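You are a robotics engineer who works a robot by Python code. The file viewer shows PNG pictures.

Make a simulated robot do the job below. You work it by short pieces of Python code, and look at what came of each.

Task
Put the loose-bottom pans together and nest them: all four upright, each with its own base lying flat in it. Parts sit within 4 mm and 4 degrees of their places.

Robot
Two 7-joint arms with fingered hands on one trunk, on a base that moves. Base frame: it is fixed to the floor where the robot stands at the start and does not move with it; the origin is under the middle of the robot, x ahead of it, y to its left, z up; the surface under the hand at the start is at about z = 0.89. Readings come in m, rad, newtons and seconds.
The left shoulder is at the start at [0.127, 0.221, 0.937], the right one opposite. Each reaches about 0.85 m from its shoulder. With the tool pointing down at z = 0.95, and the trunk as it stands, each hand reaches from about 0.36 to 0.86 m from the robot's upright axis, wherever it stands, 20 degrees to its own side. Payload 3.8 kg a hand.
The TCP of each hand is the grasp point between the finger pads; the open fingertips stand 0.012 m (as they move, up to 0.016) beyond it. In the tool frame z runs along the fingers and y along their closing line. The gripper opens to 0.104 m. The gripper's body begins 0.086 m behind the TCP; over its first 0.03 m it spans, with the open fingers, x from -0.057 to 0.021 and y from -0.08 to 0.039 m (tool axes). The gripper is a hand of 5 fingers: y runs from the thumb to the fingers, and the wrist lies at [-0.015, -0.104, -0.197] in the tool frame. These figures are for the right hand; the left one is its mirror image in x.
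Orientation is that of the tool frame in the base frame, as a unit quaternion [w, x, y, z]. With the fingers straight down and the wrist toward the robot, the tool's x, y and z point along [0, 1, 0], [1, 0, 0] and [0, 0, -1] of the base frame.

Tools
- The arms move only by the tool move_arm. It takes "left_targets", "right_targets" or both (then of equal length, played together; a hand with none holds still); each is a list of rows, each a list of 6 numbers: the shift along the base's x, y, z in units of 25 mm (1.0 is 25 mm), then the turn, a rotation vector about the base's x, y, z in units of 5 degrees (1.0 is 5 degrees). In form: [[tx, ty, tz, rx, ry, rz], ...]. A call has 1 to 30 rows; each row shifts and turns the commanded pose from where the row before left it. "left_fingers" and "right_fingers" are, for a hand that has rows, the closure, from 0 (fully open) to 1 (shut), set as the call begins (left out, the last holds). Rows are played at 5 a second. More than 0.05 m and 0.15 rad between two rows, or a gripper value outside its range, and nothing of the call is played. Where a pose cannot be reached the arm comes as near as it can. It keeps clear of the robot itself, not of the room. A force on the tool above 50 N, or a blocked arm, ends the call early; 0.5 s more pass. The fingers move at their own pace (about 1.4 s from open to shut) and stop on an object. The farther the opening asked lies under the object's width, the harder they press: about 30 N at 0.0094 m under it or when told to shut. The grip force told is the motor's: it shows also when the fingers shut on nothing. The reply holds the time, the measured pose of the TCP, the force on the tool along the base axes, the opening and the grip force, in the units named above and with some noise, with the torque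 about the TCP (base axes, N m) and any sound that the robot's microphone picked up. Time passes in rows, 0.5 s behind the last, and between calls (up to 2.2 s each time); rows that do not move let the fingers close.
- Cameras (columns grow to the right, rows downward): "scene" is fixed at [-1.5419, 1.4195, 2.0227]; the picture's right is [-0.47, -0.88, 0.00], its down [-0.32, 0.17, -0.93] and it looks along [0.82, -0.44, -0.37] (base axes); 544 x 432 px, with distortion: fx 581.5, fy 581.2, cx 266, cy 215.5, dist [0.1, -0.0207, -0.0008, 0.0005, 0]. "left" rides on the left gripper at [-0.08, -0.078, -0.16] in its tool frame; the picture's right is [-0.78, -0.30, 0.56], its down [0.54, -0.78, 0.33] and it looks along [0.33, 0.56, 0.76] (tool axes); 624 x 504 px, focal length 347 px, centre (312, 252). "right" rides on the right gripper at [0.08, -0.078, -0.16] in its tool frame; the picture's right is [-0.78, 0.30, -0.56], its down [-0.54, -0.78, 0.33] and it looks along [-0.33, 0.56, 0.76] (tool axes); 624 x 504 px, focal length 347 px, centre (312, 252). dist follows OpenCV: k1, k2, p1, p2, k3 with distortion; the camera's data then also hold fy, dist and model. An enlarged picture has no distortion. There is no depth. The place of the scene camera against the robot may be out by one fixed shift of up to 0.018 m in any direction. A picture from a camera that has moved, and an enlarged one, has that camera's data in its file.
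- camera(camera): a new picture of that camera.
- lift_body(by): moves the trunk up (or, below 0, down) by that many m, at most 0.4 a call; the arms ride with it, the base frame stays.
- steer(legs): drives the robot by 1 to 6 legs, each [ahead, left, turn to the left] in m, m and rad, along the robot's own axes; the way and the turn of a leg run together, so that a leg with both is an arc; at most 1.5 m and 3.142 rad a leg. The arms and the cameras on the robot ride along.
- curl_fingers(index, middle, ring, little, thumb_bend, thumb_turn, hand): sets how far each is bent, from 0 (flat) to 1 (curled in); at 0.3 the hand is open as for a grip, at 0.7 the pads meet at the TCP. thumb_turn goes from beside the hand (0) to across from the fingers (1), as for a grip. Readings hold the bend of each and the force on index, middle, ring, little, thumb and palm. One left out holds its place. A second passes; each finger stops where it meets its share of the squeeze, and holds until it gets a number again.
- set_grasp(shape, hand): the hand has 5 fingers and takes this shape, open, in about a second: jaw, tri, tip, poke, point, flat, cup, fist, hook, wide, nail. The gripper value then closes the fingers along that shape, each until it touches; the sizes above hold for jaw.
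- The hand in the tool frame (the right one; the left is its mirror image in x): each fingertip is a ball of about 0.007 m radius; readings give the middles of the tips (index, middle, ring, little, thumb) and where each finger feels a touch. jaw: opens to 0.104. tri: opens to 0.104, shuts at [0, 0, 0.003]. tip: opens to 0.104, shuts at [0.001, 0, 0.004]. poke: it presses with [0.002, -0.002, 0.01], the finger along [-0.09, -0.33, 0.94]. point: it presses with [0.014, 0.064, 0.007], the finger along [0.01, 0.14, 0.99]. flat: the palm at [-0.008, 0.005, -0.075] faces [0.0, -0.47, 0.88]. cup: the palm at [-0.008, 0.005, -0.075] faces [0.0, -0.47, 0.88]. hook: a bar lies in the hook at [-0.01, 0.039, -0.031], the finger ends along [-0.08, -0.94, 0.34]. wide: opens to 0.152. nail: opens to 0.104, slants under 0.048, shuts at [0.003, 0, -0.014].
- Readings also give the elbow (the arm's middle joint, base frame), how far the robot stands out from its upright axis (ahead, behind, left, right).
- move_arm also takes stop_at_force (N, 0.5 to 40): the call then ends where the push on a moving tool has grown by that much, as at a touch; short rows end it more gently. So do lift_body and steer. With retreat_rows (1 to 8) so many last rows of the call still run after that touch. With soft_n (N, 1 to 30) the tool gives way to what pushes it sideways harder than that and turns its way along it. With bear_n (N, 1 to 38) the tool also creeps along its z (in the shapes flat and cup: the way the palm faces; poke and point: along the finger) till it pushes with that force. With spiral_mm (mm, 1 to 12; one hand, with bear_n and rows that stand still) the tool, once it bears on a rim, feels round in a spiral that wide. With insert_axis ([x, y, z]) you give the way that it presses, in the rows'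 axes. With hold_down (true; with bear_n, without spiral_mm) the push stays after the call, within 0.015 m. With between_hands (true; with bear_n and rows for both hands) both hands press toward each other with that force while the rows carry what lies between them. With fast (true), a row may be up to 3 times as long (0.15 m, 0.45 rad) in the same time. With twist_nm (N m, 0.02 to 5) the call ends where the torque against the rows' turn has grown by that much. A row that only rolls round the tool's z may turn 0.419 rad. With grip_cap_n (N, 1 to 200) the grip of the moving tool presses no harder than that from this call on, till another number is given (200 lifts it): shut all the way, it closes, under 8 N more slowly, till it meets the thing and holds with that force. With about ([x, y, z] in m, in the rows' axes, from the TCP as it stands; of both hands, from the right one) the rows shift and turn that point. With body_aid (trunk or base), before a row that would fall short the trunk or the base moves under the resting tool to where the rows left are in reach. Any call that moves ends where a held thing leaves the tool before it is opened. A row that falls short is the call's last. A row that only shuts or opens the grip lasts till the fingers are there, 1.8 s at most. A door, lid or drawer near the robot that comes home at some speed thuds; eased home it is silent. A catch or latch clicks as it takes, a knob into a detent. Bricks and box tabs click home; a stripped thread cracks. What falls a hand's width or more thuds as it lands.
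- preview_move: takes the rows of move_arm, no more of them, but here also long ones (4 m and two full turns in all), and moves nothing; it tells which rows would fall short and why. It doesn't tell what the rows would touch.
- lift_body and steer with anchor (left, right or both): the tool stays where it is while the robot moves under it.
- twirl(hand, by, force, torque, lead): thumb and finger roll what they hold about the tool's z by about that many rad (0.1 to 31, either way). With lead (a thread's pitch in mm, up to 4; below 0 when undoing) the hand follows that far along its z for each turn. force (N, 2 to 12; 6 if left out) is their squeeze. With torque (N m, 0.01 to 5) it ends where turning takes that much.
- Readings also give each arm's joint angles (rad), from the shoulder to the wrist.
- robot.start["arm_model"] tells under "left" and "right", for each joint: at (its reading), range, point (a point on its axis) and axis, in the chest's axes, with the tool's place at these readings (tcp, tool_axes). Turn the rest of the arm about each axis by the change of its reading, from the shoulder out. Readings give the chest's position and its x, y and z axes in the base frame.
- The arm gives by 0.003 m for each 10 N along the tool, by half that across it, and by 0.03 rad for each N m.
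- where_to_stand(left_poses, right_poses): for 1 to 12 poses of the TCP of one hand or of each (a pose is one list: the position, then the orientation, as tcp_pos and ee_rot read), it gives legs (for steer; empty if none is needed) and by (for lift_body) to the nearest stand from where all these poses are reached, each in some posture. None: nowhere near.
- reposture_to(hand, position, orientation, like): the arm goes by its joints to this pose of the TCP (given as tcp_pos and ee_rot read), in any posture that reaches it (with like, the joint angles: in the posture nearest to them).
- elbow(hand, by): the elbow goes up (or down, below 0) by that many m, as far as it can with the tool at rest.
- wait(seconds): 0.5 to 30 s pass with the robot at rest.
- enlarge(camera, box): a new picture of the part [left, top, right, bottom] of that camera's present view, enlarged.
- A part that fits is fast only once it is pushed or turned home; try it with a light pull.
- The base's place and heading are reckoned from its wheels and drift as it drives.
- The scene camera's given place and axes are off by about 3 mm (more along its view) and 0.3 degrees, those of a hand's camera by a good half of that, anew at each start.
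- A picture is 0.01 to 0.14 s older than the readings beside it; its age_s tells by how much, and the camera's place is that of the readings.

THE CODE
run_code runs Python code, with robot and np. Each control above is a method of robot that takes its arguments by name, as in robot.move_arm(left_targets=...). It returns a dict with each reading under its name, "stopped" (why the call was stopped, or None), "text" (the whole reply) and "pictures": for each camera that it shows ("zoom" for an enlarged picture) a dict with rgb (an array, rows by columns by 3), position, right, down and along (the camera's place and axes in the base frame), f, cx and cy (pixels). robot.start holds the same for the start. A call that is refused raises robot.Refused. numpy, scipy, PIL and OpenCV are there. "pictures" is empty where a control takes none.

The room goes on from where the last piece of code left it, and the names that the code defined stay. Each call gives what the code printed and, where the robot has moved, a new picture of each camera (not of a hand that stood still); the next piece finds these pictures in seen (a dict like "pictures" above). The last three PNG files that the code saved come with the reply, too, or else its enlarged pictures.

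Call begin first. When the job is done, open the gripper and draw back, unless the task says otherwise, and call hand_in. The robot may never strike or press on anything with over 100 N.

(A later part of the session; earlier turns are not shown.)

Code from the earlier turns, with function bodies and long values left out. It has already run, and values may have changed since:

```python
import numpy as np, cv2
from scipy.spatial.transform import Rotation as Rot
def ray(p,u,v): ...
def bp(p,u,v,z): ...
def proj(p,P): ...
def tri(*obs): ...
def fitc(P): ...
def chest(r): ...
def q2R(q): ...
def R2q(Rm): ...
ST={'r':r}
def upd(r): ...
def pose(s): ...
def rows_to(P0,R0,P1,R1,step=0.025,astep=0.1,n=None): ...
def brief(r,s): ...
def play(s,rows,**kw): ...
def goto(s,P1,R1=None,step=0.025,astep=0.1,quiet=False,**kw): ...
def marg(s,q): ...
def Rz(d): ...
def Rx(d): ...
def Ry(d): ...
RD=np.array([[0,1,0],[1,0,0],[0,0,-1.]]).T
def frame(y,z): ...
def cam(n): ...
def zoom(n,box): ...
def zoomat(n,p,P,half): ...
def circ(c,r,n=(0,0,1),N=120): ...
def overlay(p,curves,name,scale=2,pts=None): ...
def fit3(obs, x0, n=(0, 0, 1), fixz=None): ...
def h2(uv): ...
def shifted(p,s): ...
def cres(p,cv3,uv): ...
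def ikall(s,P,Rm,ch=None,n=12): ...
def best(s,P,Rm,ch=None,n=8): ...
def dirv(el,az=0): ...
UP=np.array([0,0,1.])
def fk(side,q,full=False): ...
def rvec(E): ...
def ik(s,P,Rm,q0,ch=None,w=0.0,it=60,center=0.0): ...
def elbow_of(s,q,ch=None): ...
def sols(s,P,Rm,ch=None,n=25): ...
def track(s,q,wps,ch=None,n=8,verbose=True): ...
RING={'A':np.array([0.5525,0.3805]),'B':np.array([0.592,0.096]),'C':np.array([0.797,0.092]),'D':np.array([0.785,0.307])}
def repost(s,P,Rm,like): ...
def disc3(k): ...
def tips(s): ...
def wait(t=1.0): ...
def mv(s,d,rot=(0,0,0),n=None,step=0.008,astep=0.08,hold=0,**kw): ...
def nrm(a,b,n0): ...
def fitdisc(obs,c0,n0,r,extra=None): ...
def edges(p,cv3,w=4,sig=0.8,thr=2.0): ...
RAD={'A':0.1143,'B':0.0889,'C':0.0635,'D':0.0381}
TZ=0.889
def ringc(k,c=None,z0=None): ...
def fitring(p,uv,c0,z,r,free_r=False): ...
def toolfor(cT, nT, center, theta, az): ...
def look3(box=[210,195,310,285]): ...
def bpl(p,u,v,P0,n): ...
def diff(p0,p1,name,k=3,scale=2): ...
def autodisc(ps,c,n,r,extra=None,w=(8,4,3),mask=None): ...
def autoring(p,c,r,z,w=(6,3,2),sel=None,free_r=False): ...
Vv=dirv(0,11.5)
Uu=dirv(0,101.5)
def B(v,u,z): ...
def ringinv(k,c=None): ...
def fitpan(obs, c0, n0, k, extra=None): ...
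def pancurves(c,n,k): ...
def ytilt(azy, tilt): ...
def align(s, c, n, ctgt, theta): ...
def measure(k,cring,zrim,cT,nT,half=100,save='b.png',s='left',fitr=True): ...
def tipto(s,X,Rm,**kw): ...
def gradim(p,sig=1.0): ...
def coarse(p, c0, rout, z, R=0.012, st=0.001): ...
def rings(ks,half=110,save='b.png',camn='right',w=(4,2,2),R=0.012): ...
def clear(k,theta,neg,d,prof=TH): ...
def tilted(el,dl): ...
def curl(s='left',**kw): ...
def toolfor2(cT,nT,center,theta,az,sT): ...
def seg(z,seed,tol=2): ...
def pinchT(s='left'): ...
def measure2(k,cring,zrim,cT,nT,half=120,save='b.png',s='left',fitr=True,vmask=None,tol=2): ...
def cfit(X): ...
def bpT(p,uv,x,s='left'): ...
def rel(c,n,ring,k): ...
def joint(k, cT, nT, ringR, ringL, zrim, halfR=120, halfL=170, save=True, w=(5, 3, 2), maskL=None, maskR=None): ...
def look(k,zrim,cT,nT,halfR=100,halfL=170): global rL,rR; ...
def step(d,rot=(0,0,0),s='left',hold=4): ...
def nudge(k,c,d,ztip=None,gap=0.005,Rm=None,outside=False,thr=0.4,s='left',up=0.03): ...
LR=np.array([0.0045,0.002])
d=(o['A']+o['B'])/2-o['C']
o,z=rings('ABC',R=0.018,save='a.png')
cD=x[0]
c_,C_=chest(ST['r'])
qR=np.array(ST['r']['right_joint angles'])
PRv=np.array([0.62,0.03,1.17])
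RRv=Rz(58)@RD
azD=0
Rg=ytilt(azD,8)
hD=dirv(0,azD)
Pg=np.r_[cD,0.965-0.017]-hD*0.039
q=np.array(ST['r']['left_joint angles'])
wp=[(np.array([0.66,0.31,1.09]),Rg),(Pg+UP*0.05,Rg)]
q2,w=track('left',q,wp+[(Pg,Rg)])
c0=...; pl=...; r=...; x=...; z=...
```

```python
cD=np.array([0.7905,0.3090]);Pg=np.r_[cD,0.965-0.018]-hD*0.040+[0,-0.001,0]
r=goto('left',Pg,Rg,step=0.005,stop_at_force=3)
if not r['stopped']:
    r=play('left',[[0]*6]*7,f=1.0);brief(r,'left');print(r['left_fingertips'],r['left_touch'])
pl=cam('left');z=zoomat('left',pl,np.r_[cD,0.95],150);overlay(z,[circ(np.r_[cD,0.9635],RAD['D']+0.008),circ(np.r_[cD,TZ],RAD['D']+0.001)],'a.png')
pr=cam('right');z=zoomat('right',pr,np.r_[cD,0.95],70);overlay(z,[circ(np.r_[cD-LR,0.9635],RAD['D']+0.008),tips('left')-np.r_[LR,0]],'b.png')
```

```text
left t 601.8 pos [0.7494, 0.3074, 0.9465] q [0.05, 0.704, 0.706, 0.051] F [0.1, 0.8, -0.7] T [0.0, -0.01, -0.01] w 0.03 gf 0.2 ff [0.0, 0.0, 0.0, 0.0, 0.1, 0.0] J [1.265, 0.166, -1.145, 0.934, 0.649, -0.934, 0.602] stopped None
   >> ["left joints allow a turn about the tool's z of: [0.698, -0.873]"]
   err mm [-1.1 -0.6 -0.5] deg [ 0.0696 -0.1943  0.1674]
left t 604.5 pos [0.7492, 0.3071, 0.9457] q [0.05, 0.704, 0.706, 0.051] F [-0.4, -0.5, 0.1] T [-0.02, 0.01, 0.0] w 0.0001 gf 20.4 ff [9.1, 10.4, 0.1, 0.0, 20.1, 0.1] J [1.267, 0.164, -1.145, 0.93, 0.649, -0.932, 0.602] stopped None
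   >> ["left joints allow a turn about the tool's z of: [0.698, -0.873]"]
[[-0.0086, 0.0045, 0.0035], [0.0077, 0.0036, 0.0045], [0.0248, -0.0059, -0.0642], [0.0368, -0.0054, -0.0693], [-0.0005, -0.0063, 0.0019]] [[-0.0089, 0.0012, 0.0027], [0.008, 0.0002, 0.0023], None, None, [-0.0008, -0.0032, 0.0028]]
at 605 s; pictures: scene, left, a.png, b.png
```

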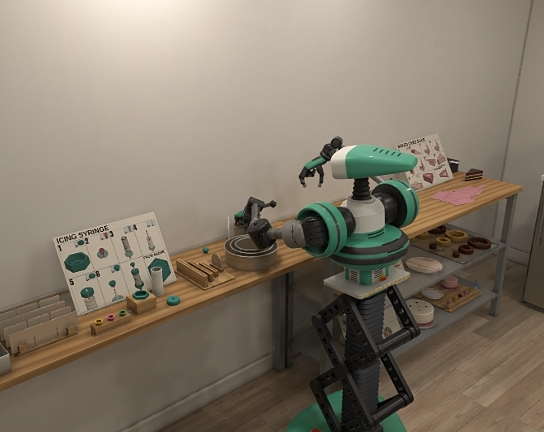

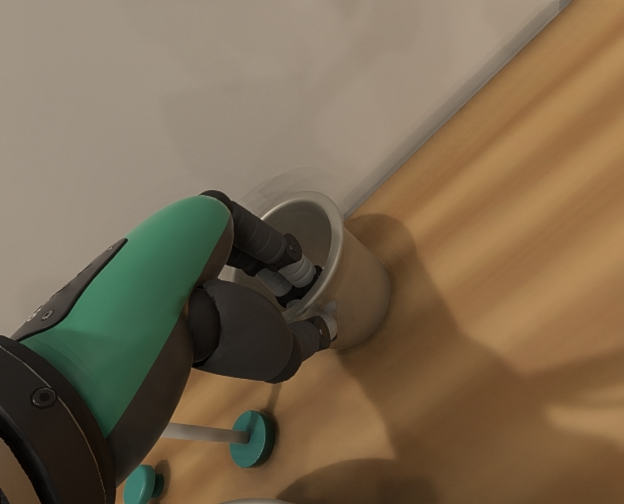

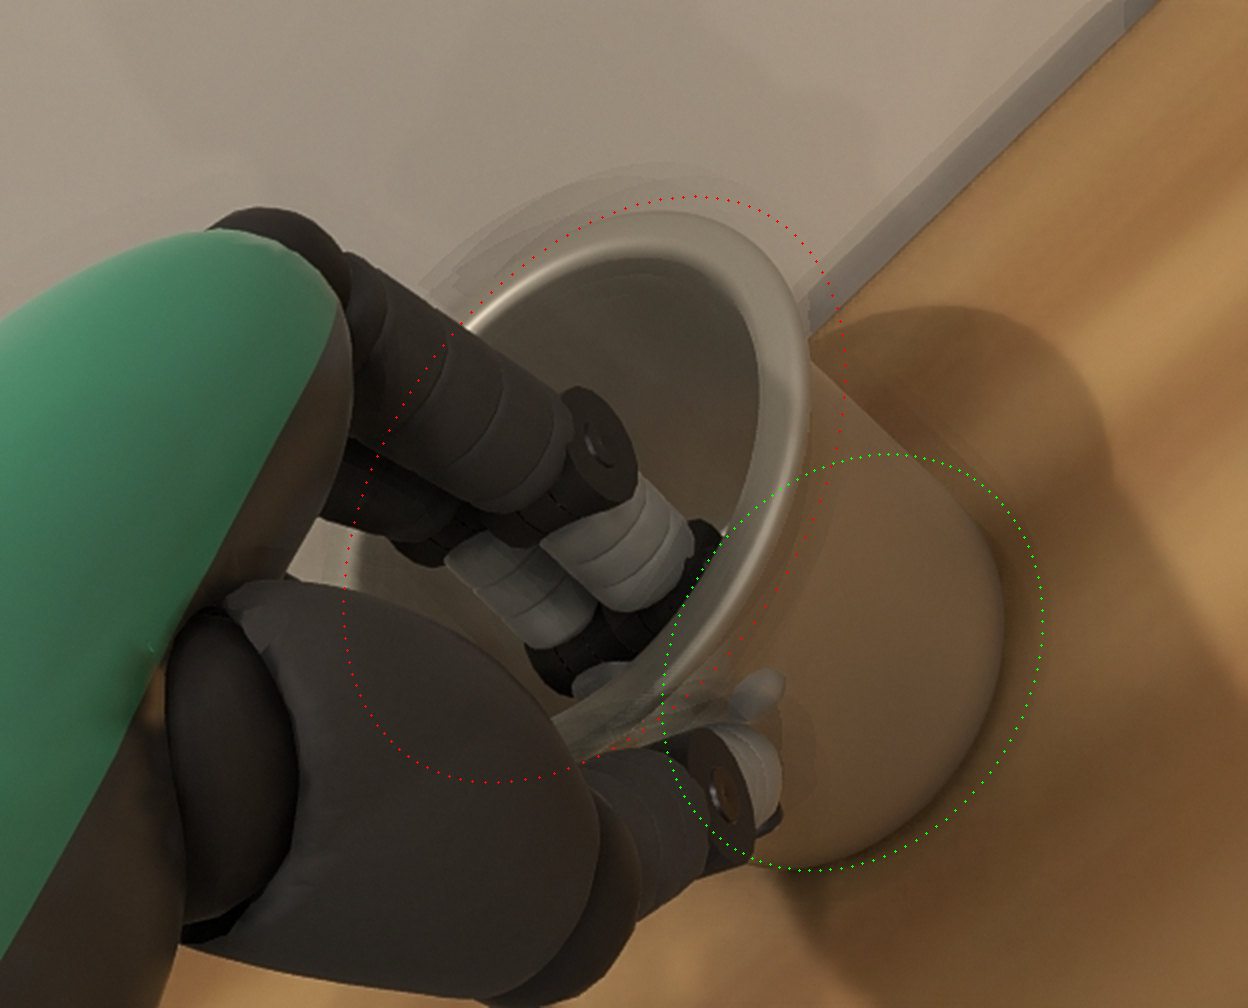

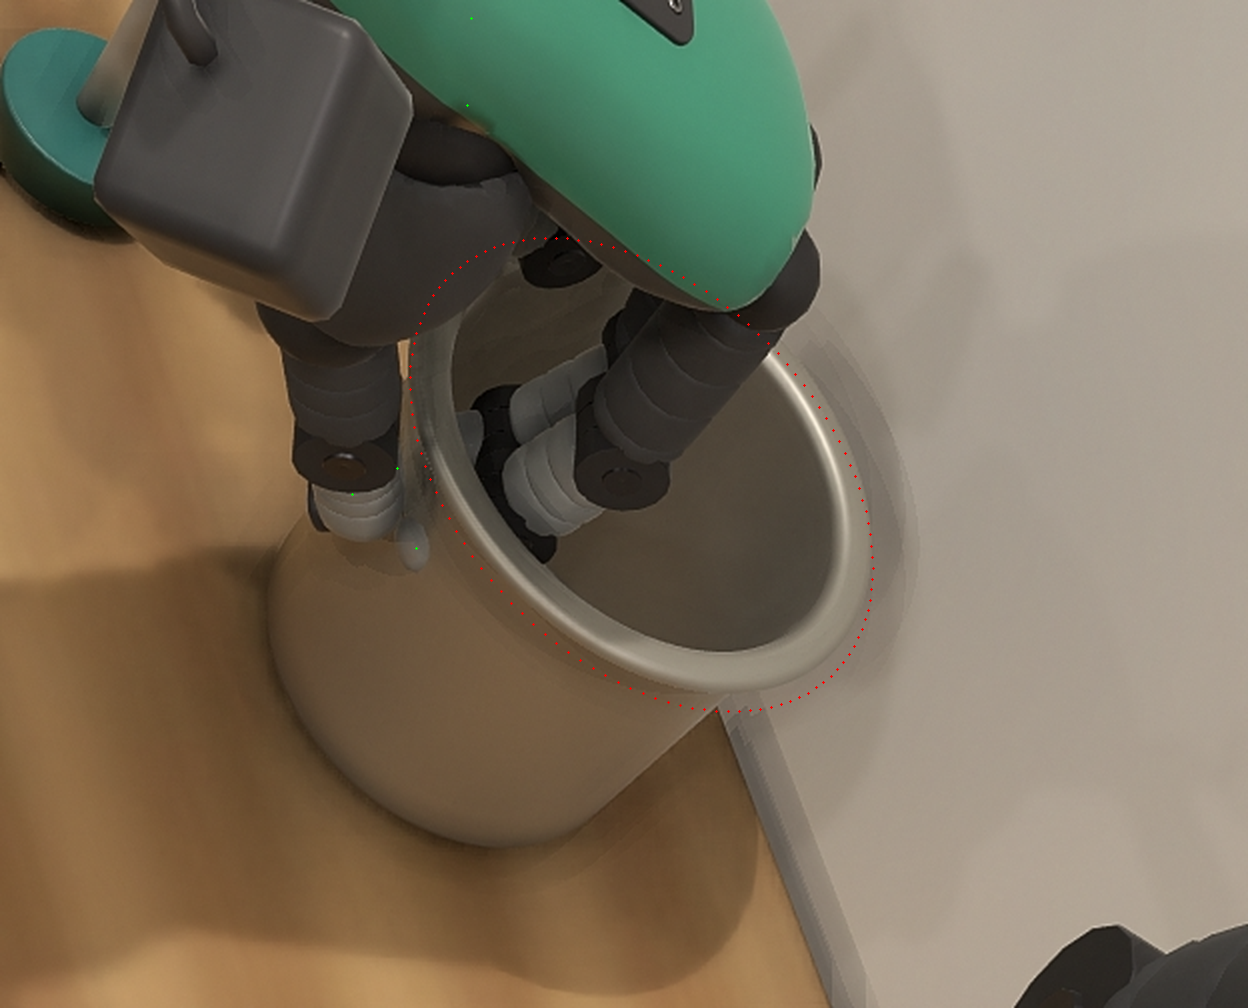

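```python
r=mv('left',[0,0,0.02],step=0.005)
r=mv('left',[-0.02,-0.01,0.10],step=0.012)
r=goto('right',np.array([0.54,0.10,1.19]),Rz(72)@RD,step=0.02)
r=mv('left',[-0.12,0,0],step=0.015,hold=2)
P,Rm=pose('left')
cT=Rg.T@(np.array([0.7895,0.314,0.9635])-np.array([0.7492,0.3071,0.9457]));nT=Rg.T@UP
c=P+Rm@cT;n=Rm@nT
pl=cam('left');zl=zoomat('left',pl,c-n*0.02,150);overlay(zl,[circ(c,RAD['D']+0.008,n),circ(c-n*0.0745,RAD['D']+0.001,n)],'a.png')
pr=cam('right');zr=zoomat('right',pr,c-n*0.03,100);overlay(zr,[circ(c-np.r_[LR,0],RAD['D']+0.008,n),circ(c-np.r_[LR,0]-n*0.0745,RAD['D']+0.001,n)],'b.png')
```

```text
left t 605.8 pos [0.7488, 0.3069, 0.9669] q [0.05, 0.704, 0.706, 0.051] F [-0.1, -0.8, 0.6] T [0.04, 0.05, -0.03] w 0.0001 gf 30.4 ff [15.0, 14.5, 0.1, 0.0, 29.2, 0.0] J [1.29, 0.171, -1.129, 0.958, 0.661, -0.976, 0.595] stopped None
   >> ["left joints allow a turn about the tool's z of: [0.698, -0.873]"]
left t 608.2 pos [0.7297, 0.2983, 1.0677] q [0.05, 0.704, 0.706, 0.051] F [-0.2, 0.0, -0.1] T [0.01, 0.02, 0.01] w 0.0001 gf 30.1 ff [15.0, 17.4, 0.1, 0.1, 31.1, 0.0] J [1.412, 0.225, -1.087, 1.131, 0.731, -1.192, 0.62] stopped None
   >> ["left joints allow a turn about the tool's z of: [1.047, -1.047]"]
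right t 610.7 pos [0.5393, 0.0972, 1.1903] q [0.002, 0.158, 0.987, -0.002] F [-0.3, 0.8, 0.1] T [0.02, 0.03, -0.02] w 0.052 gf 0.0 ff [0.1, 0.1, 0.0, 0.0, 0.1, 0.0] J [1.152, 0.583, -0.365, 1.845, -1.754, 1.881, 3.011] stopped None
   >> ["right joints allow a turn about the tool's z of: [0.0, -1.92]"]
   err mm [-0.7 -2.8  0.3] deg [-0.2623 -0.1906 -0.1896]
left t 613.2 pos [0.6087, 0.2965, 1.0672] q [0.05, 0.704, 0.706, 0.051] F [-0.4, 0.9, -1.2] T [0.01, 0.06, 0.01] w 0.0001 gf 30.3 ff [19.2, 12.6, 0.1, 0.0, 29.6, 0.0] J [1.288, 0.529, -1.079, 1.787, 0.709, -1.422, 0.871] stopped None
   >> ["left joints allow a turn about the tool's z of: [2.269, -2.269]"]
at 613 s; pictures: scene, right, left, a.png, b.png
```

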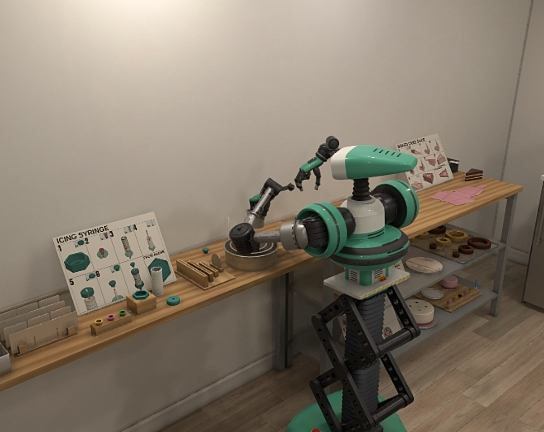

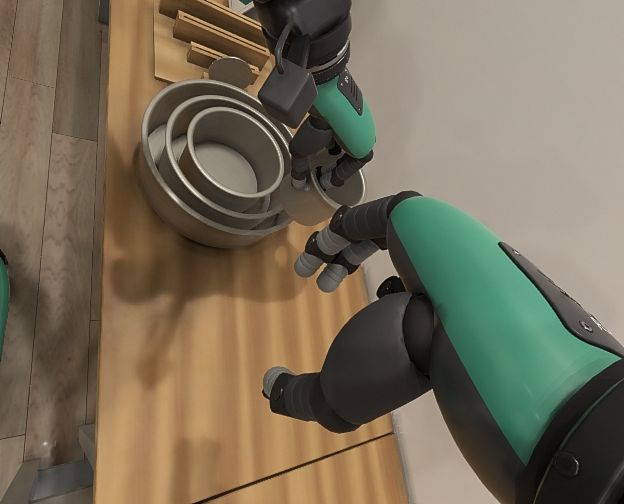

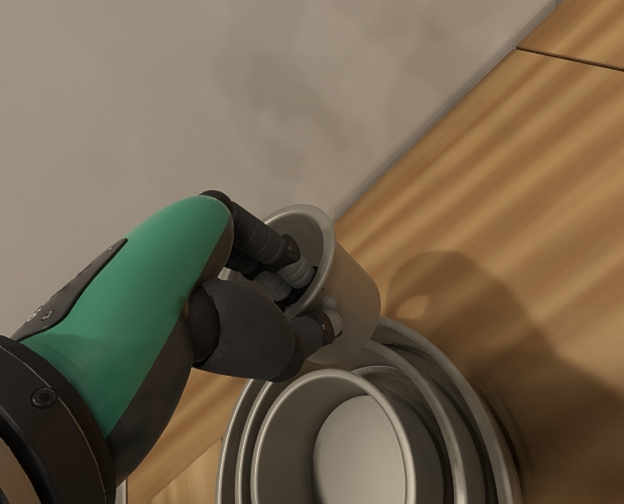

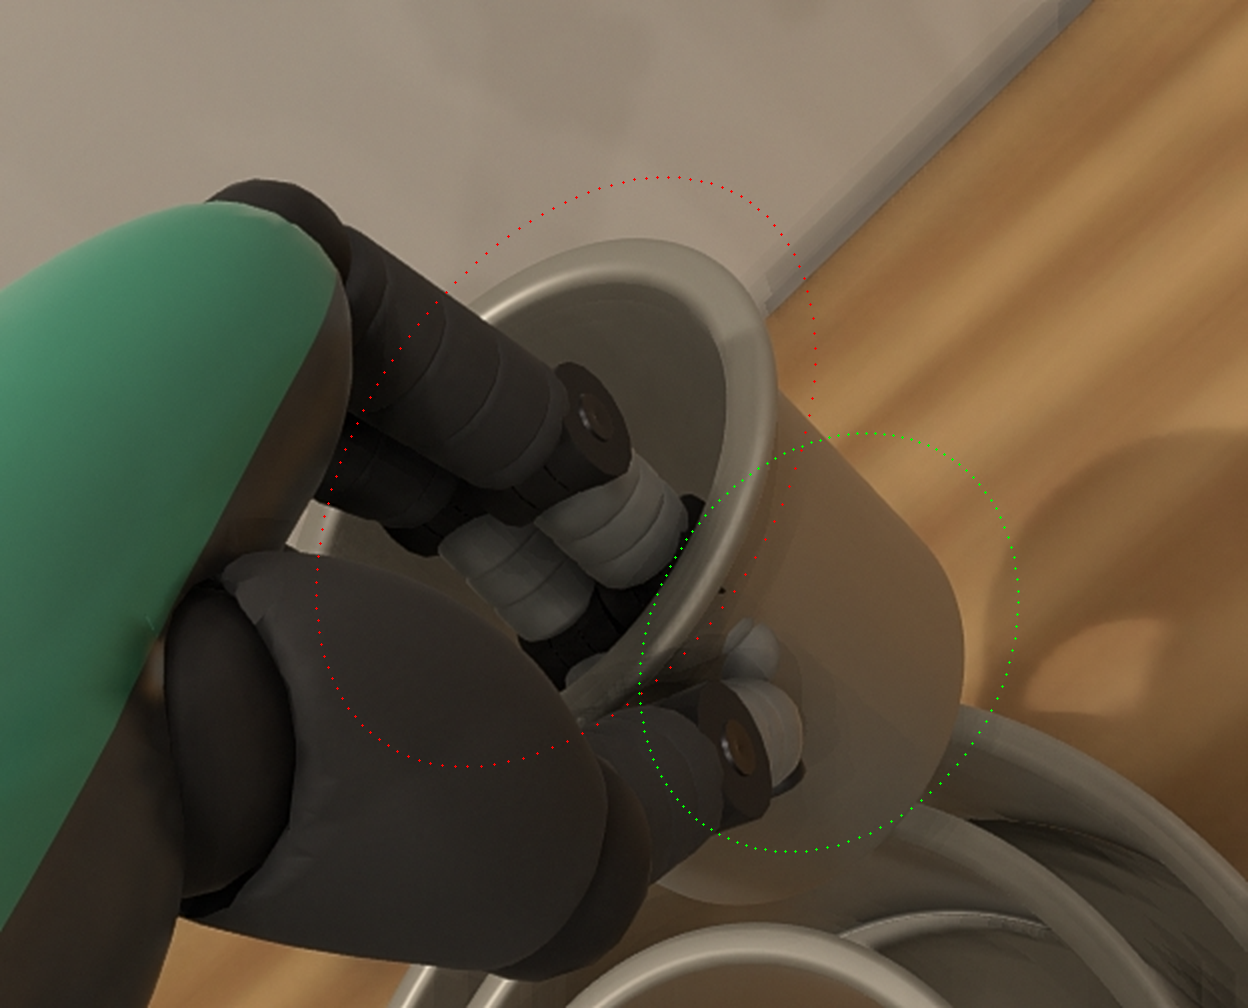

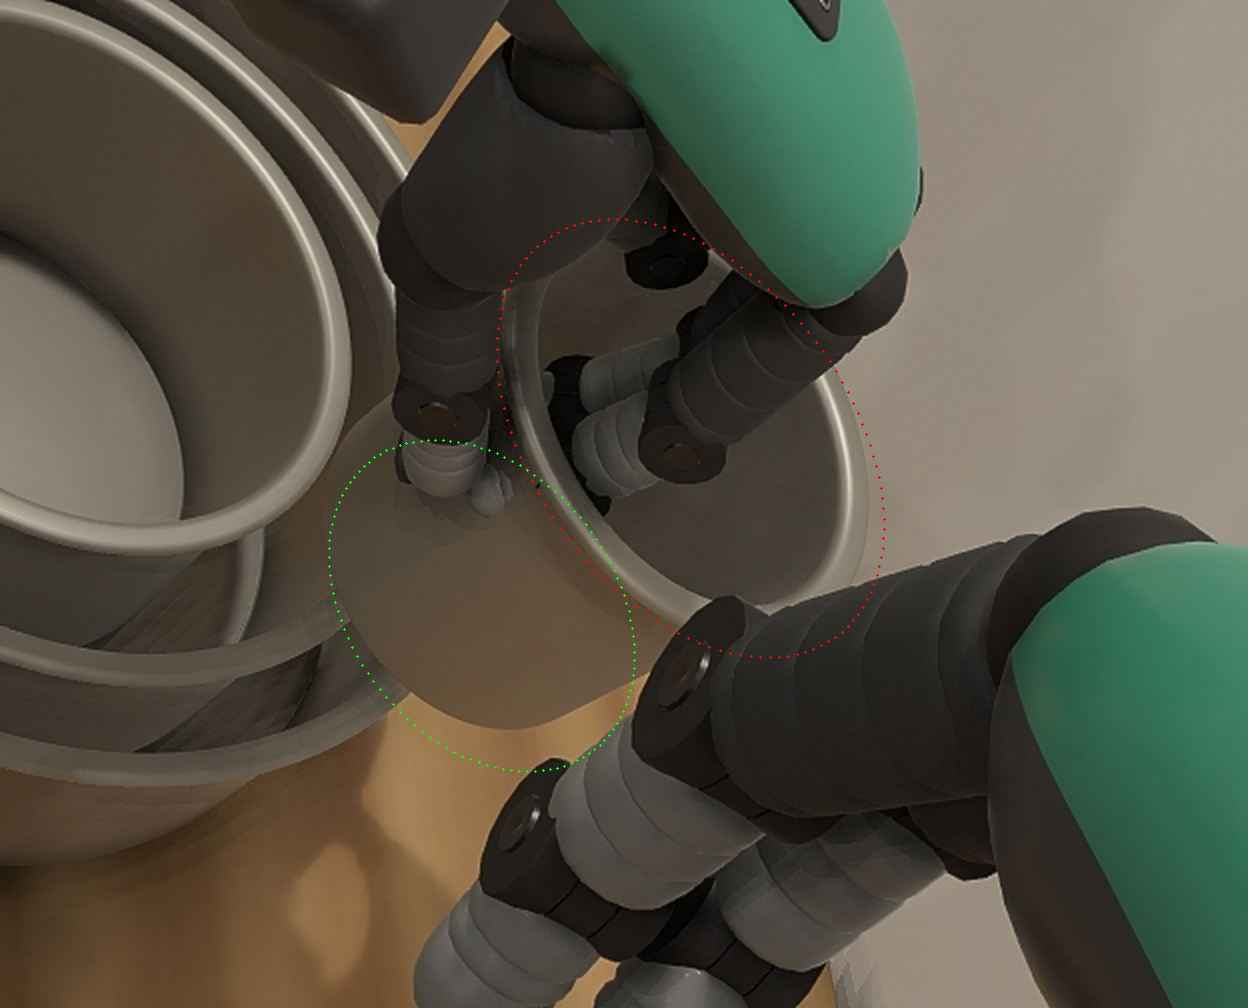

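```python
def shiftcam(p,d):
    q=dict(p);q['position']=np.array(p['position'])+d;return q
zr2=shiftcam(zr,np.r_[LR,0.001])
obs=[(zl,h2([(520,275),(570,248),(640,238),(710,255),(755,305),(776,380),(770,470),(735,555),(680,635)]),0.0745,0.0461),
(zl,h2([(958,620),(962,690),(940,775),(895,835),(830,882),(750,904),(690,898)]),0.001,0.0388),
(zr2,h2([(503,330),(510,420),(550,500),(610,570),(680,622),(845,400),(868,480),(865,560)]),0.0745,0.0461),
(zr2,h2([(385,400),(340,450),(326,520),(345,610),(400,682),(470,722),(520,728)]),0.001,0.0388)]
cb,nb,res=fitpan(obs,c-n*0.0745,n,'D');print(cb,nb,np.round(res,1))
cbT=Rm.T@(cb-P);nbT=Rm.T@nb;print(cbT,nbT,'tilt',np.degrees(np.arccos(nb[2])))
cv=[circ(cb+nb*0.0745,0.0461,nb),circ(cb+nb*0.001,0.0388,nb)]
overlay(zl,cv,'a.png');overlay(zr2,cv,'b.png')
```

```text
[0.6466 0.3168 1.0059] [ 0.0572 -0.0512  0.9971] [ 0.4 -0.3  0.3  0.3  0.7  0.3 -0.4 -0.3  0.1  1.1  0.1 -1.4 -1.5 -1.3 -1.1 -1.4  0.9 -0.6 -0.2  0.3 -0.3 -0.7 -1.9 -2.9  0.2  1.8  1.5  0.  -0.3
 -0.5 -0.9]
[0.0201 0.0288 0.0661] [-0.0501  0.1985 -0.9788] tilt 4.399309346969737
at 613 s; pictures: a.png, b.png
```

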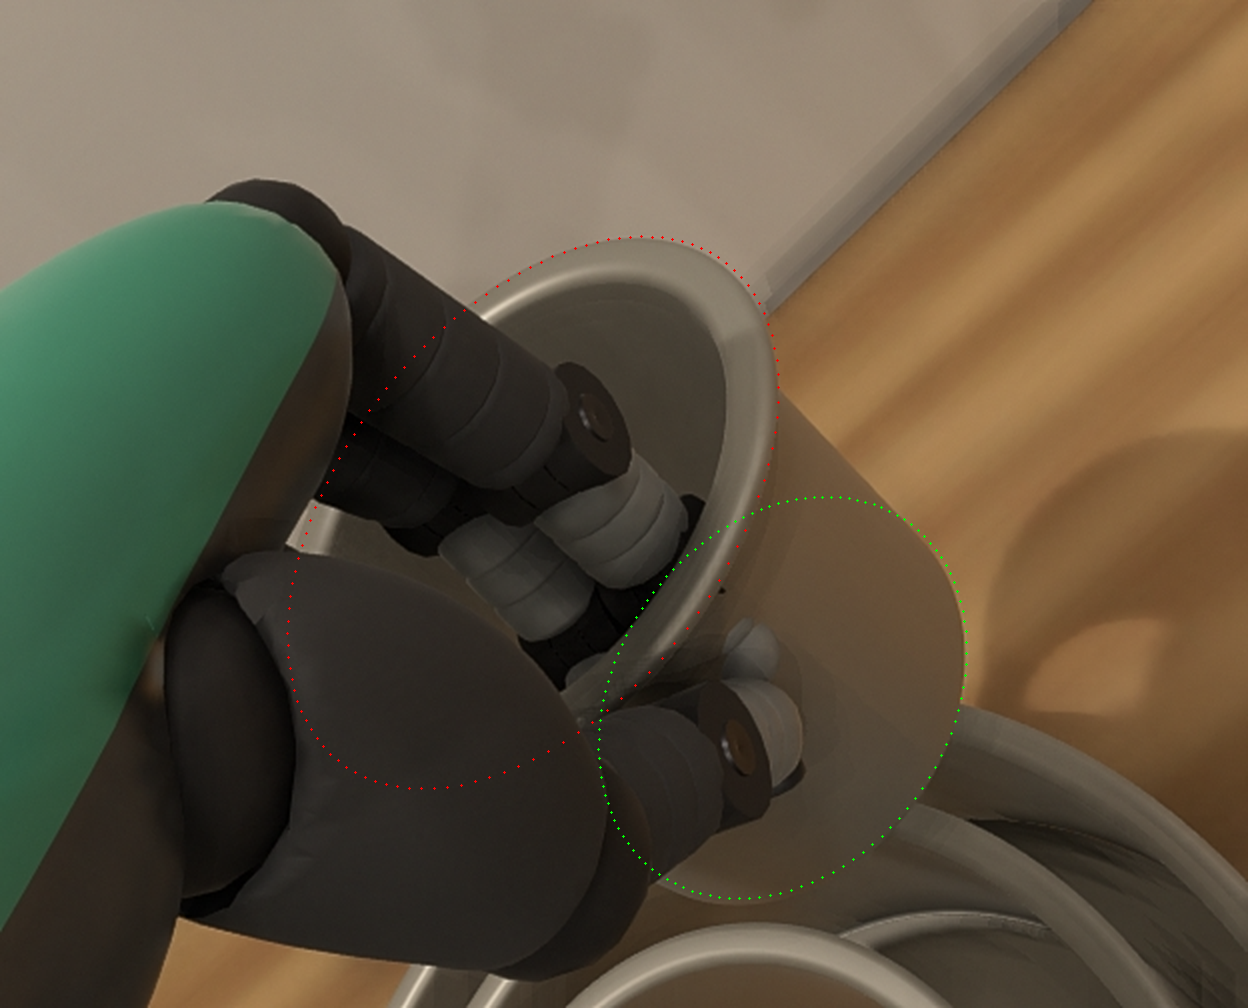

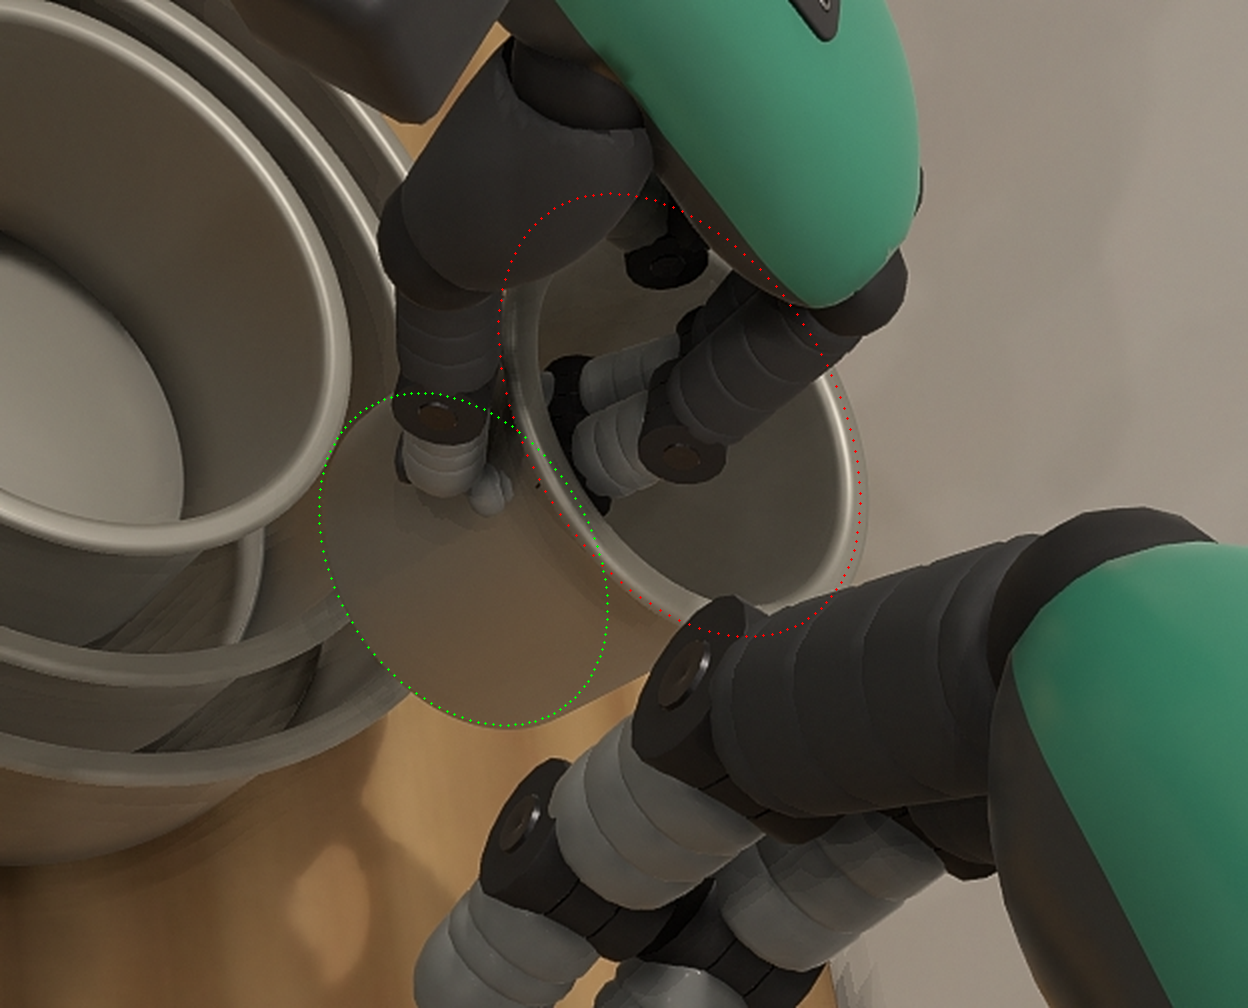

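```python
r=upd(robot.lift_body(by=0.1,anchor='both'));brief(r,'left');brief(r,'right');print(r['chest position'])
P,Rm=pose('left');nb=Rm@nbT
ax=np.cross(nb,UP);Rl=Rot.from_rotvec(ax/np.linalg.norm(ax)*np.arccos(nb[2])).as_matrix()@Rm
Rl=Rz(-15)@Rl
hO=dirv(0,-15+8);tgt=np.r_[RING['C']+LR,0.901]+hO*0.012
Pt=tgt-Rl@cbT
q=np.array(ST['r']['left_joint angles'])
q2,w=track('left',q,[(Pt+UP*0.10,Rl),(Pt,Rl)])
if w>0.1:
    r=goto('left',Pt+UP*0.10,Rl,step=0.012,astep=0.05)
    r=goto('left',Pt+UP*0.055,Rl,step=0.008,stop_at_force=3)
    P,Rm=pose('left');cb=P+Rm@cbT;nb=Rm@nbT
    cv=[circ(cb+nb*0.0745,0.0461,nb),circ(cb+nb*0.001,0.0388,nb),circ(np.r_[RING['C']+LR,0.9715],0.0715)]
    pl=cam('left');zl=zoomat('left',pl,cb+nb*0.04,170);overlay(zl,cv,'a.png')
    pr=cam('right');zr=zoomat('right',pr,cb+nb*0.04,100);overlay(shiftcam(zr,np.r_[LR,0.001]),cv,'b.png')
```

```text
left t 615.5 pos [0.6088, 0.2988, 1.0652] q [0.049, 0.704, 0.706, 0.051] F [-0.1, 0.2, -1.0] T [0.02, 0.03, 0.0] w 0.0001 gf 29.2 ff [12.3, 16.3, 0.0, 0.0, 28.1, 0.0] J [1.107, 0.534, -1.211, 1.684, 0.571, -1.197, 0.925] stopped None
right t 615.5 pos [0.5381, 0.0993, 1.1901] q [0.002, 0.158, 0.987, -0.002] F [-0.9, 0.5, -0.1] T [0.03, 0.0, 0.01] w 0.052 gf 0.2 ff [0.1, 0.2, 0.0, 0.1, 0.0, 0.0] J [0.824, 0.634, -0.384, 1.901, -1.866, 1.691, 2.88] stopped None
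[0.0363, 0.1439, 1.3243]
    [ 0.97  1.01 -1.15  2.01  0.82 -0.84  0.65] marg 0.5 err 0.0 jump 0.06 elb [0.1326 0.6279 1.2324]
    [ 0.79  0.94 -1.19  1.87  0.61 -0.67  0.68] marg 0.51 err 0.0 jump 0.03 elb [0.128  0.6119 1.1924]
left t 618.0 pos [0.5278, 0.37, 1.0623] q [0.096, 0.786, 0.609, 0.038] F [0.2, -0.6, -0.5] T [0.0, 0.01, -0.04] w 0.0001 gf 29.9 ff [3.8, 23.0, 0.1, 0.0, 26.8, 0.0] J [0.96, 1.007, -1.133, 2.014, 0.827, -0.855, 0.641] stopped None
   >> ["left joints allow a turn about the tool's z of: [3.316, -2.443]"]
   err mm [ 0.6417 -1.6727  1.2866] deg [-0.3771  0.1689  0.1131]
left t 619.9 pos [0.5279, 0.3701, 1.0396] q [0.096, 0.786, 0.609, 0.038] F [-0.1, 0.1, -0.5] T [0.0, -0.03, 0.04] w 0.0001 gf 30.1 ff [4.3, 22.8, 0.1, 0.0, 27.1, 0.1] J [0.918, 0.997, -1.145, 1.99, 0.778, -0.813, 0.648] stopped stopped in row 5 (left hand): the force on the tool changed by as much as was asked; the commanded pose now lies on the row's line, as far along as the tool got
   >> ["left joints allow a turn about the tool's z of: [3.316, -2.443]", "stopped in row 5 (left hand): the force on the tool changed by as much as was asked; the commanded pose now lies on the row's line, as far along as the tool got"]
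   err mm [ 0.7417 -1.5727 23.5866] deg [-0.3771  0.1689  0.1131]
at 620 s; pictures: scene, left, a.png, b.png
```

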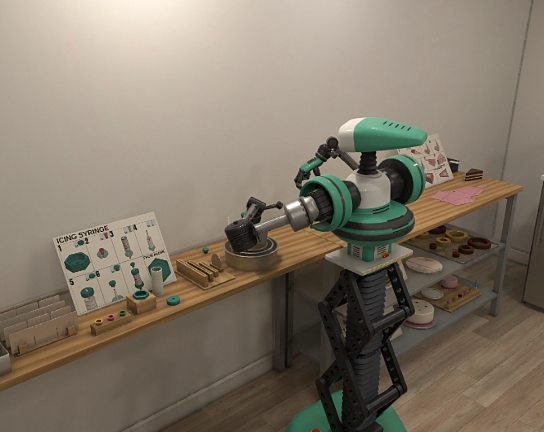

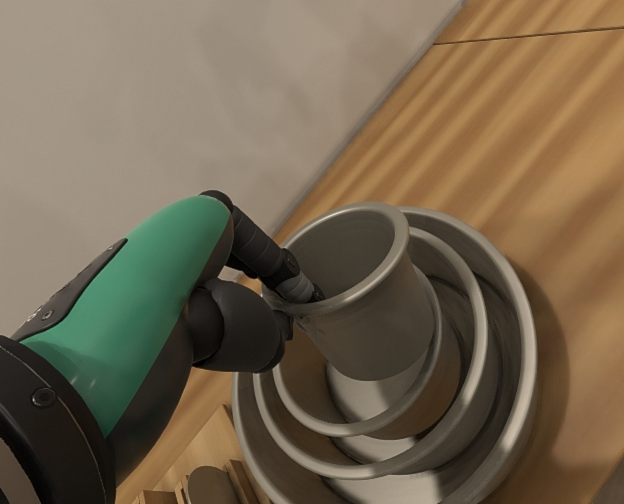

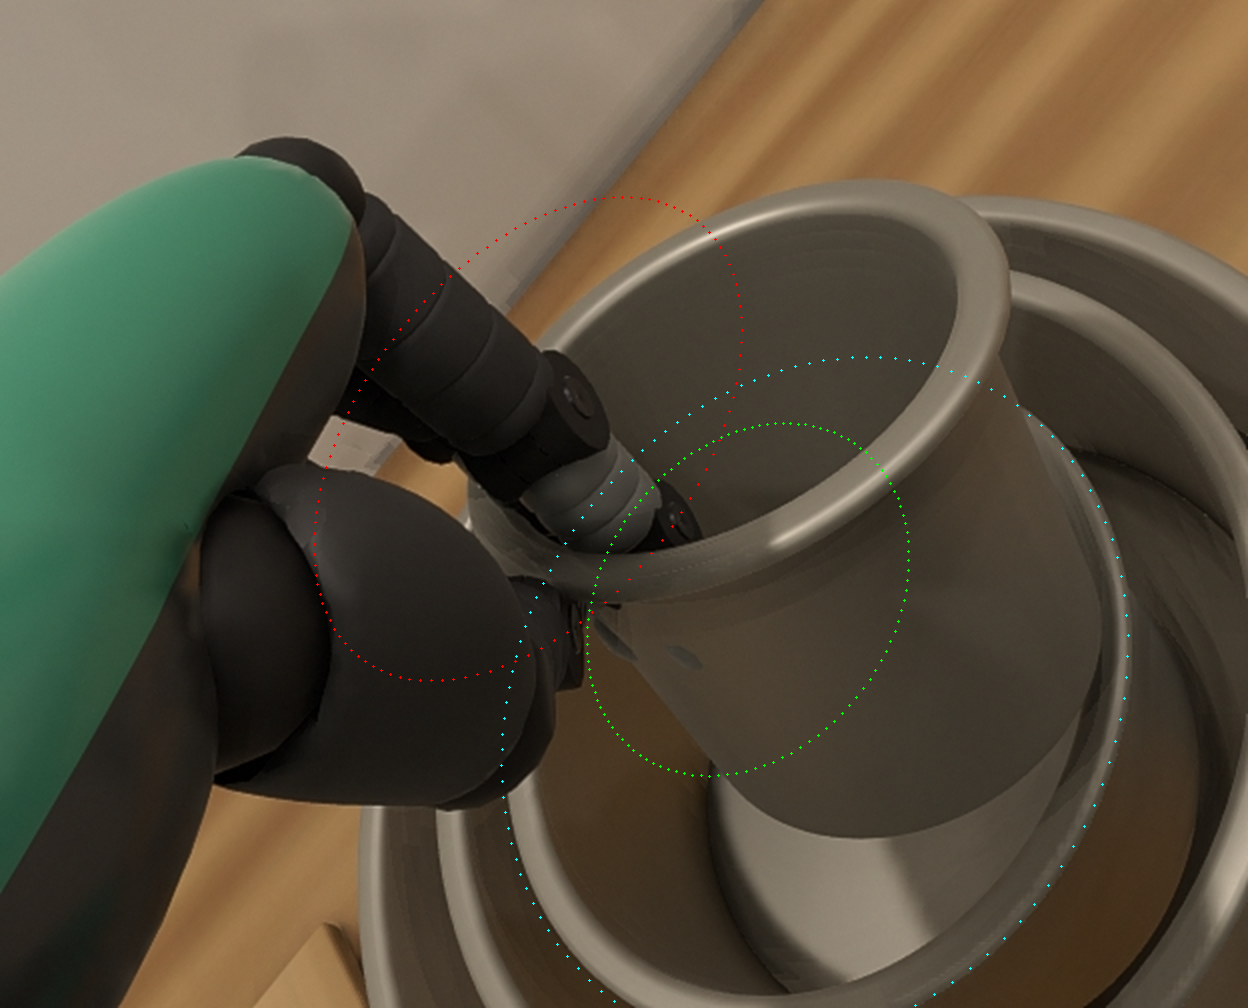

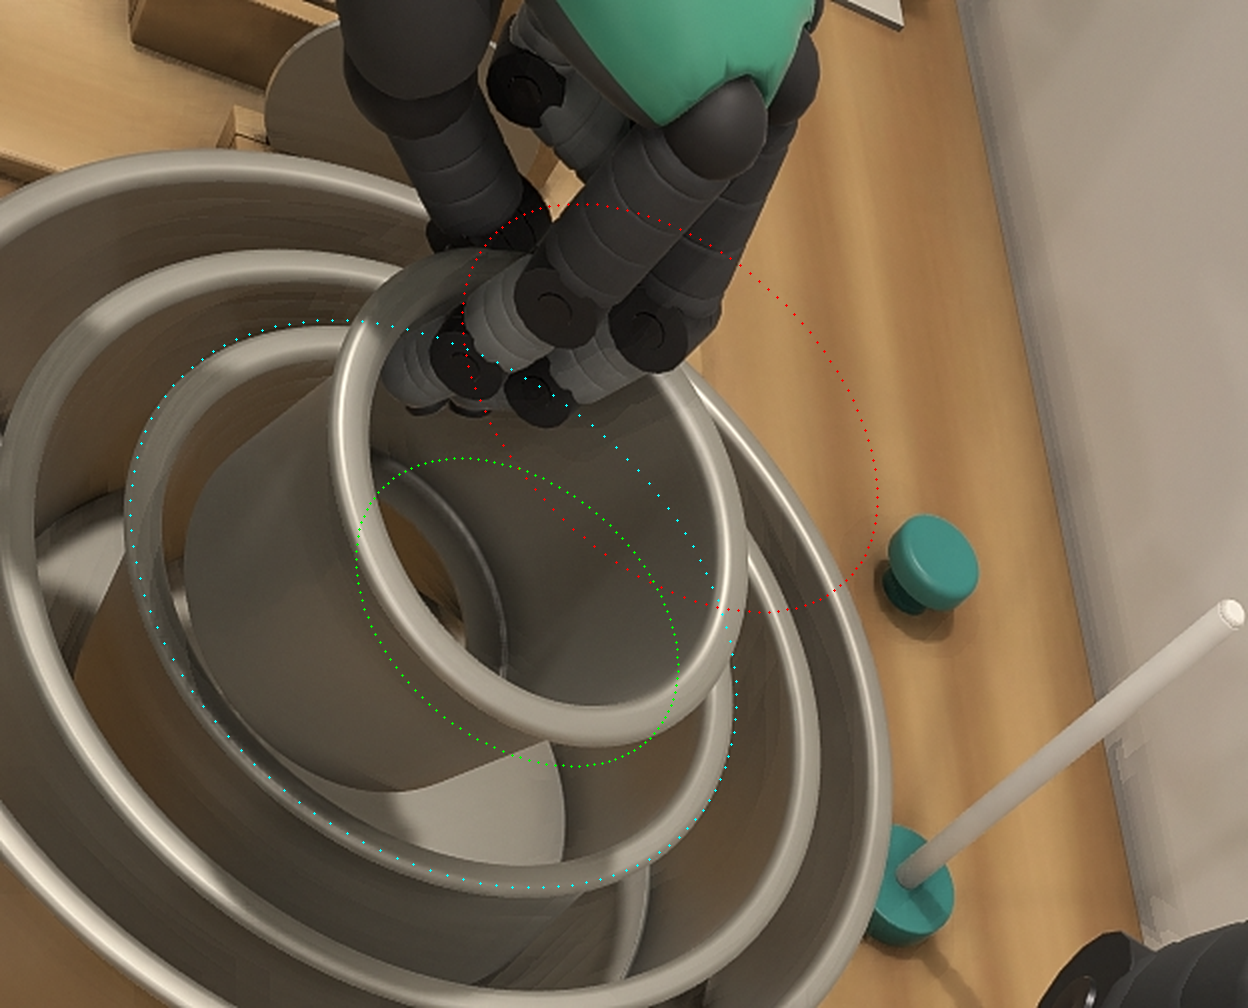

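```python
print(ST['r']['left_fingertips'],ST['r']['left_touch'],ST['r']['left_bend'])
zr2=shiftcam(zr,np.r_[LR,0.001])
obs=[(zl,h2([(545,340),(620,275),(720,215),(850,179),(950,196),(1005,260),(1005,335),(960,420),(890,492),(800,552),(700,592),(620,603)]),0.0745,0.0461),
(zl,h2([(1100,630),(1085,705),(1030,772),(950,820),(870,838),(790,824),(745,790)]),0.001,0.0388),
(zr2,h2([(420,258),(365,300),(333,380),(332,470),(365,570),(430,660),(520,728),(610,746),(690,712),(738,630),(747,540),(730,450),(690,375)]),0.0745,0.0461),
(zr2,h2([(225,458),(190,520),(188,600),(215,680),(270,745),(340,785),(410,792)]),0.001,0.0388)]
cb,nb,res=fitpan(obs,cb+[-0.02,-0.02,0],UP,'D');print(cb,nb,np.round(res,1))
cbT=Rm.T@(cb-P);nbT=Rm.T@nb;print(cbT,nbT,'tilt',np.degrees(np.arccos(nb[2])),'off C',cb[:2]-RING['C']-LR)
cv=[circ(cb+nb*0.0745,0.0461,nb),circ(cb+nb*0.001,0.0388,nb)]
overlay(zl,cv,'a.png');overlay(zr2,cv,'b.png')
print(tips('left'))
```

```text
[[-0.0049, -0.0069, 0.0001], [0.0076, 0.0019, 0.0037], [0.0258, -0.0044, -0.0654], [0.0368, -0.0054, -0.0693], [0.0194, 0.0082, -0.0059]] [[-0.0009, -0.0097, -0.0033], [0.0116, -0.0004, 0.0019], None, None, [0.0144, 0.0091, -0.0044]] [0.74, 0.71, 1.0, 1.0, 0.74, 1.0]
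[0.5374 0.3574 0.9789] [ 0.1752 -0.1985  0.9643] [ 0.7  0.8  0.1 -0.3  0.2  0.5 -0.  -0.2 -0.3 -0.4 -0.4 -0.1  0.9  0.2  0.6  0.9  0.8  0.9  1.5 -0.1 -0.2  0.2  0.1  0.1  0.2 -0.6 -0.8 -0.2  0.5
  0.3 -0.7 -0.6 -1.3 -0.7 -0.1 -0.4  0.   0.3  0.7]
[-0.0064  0.0001  0.0624] [-0.2021  0.4044 -0.892 ] tilt 15.353341851834447 off C [-0.0222 -0.0217]
[[0.5201 0.367  1.0384]
 [0.5323 0.3766 1.0359]
 [0.5187 0.4029 1.1013]
 [0.5199 0.4142 1.1042]
 [0.5396 0.3875 1.0459]]
at 620 s; pictures: a.png, b.png
```

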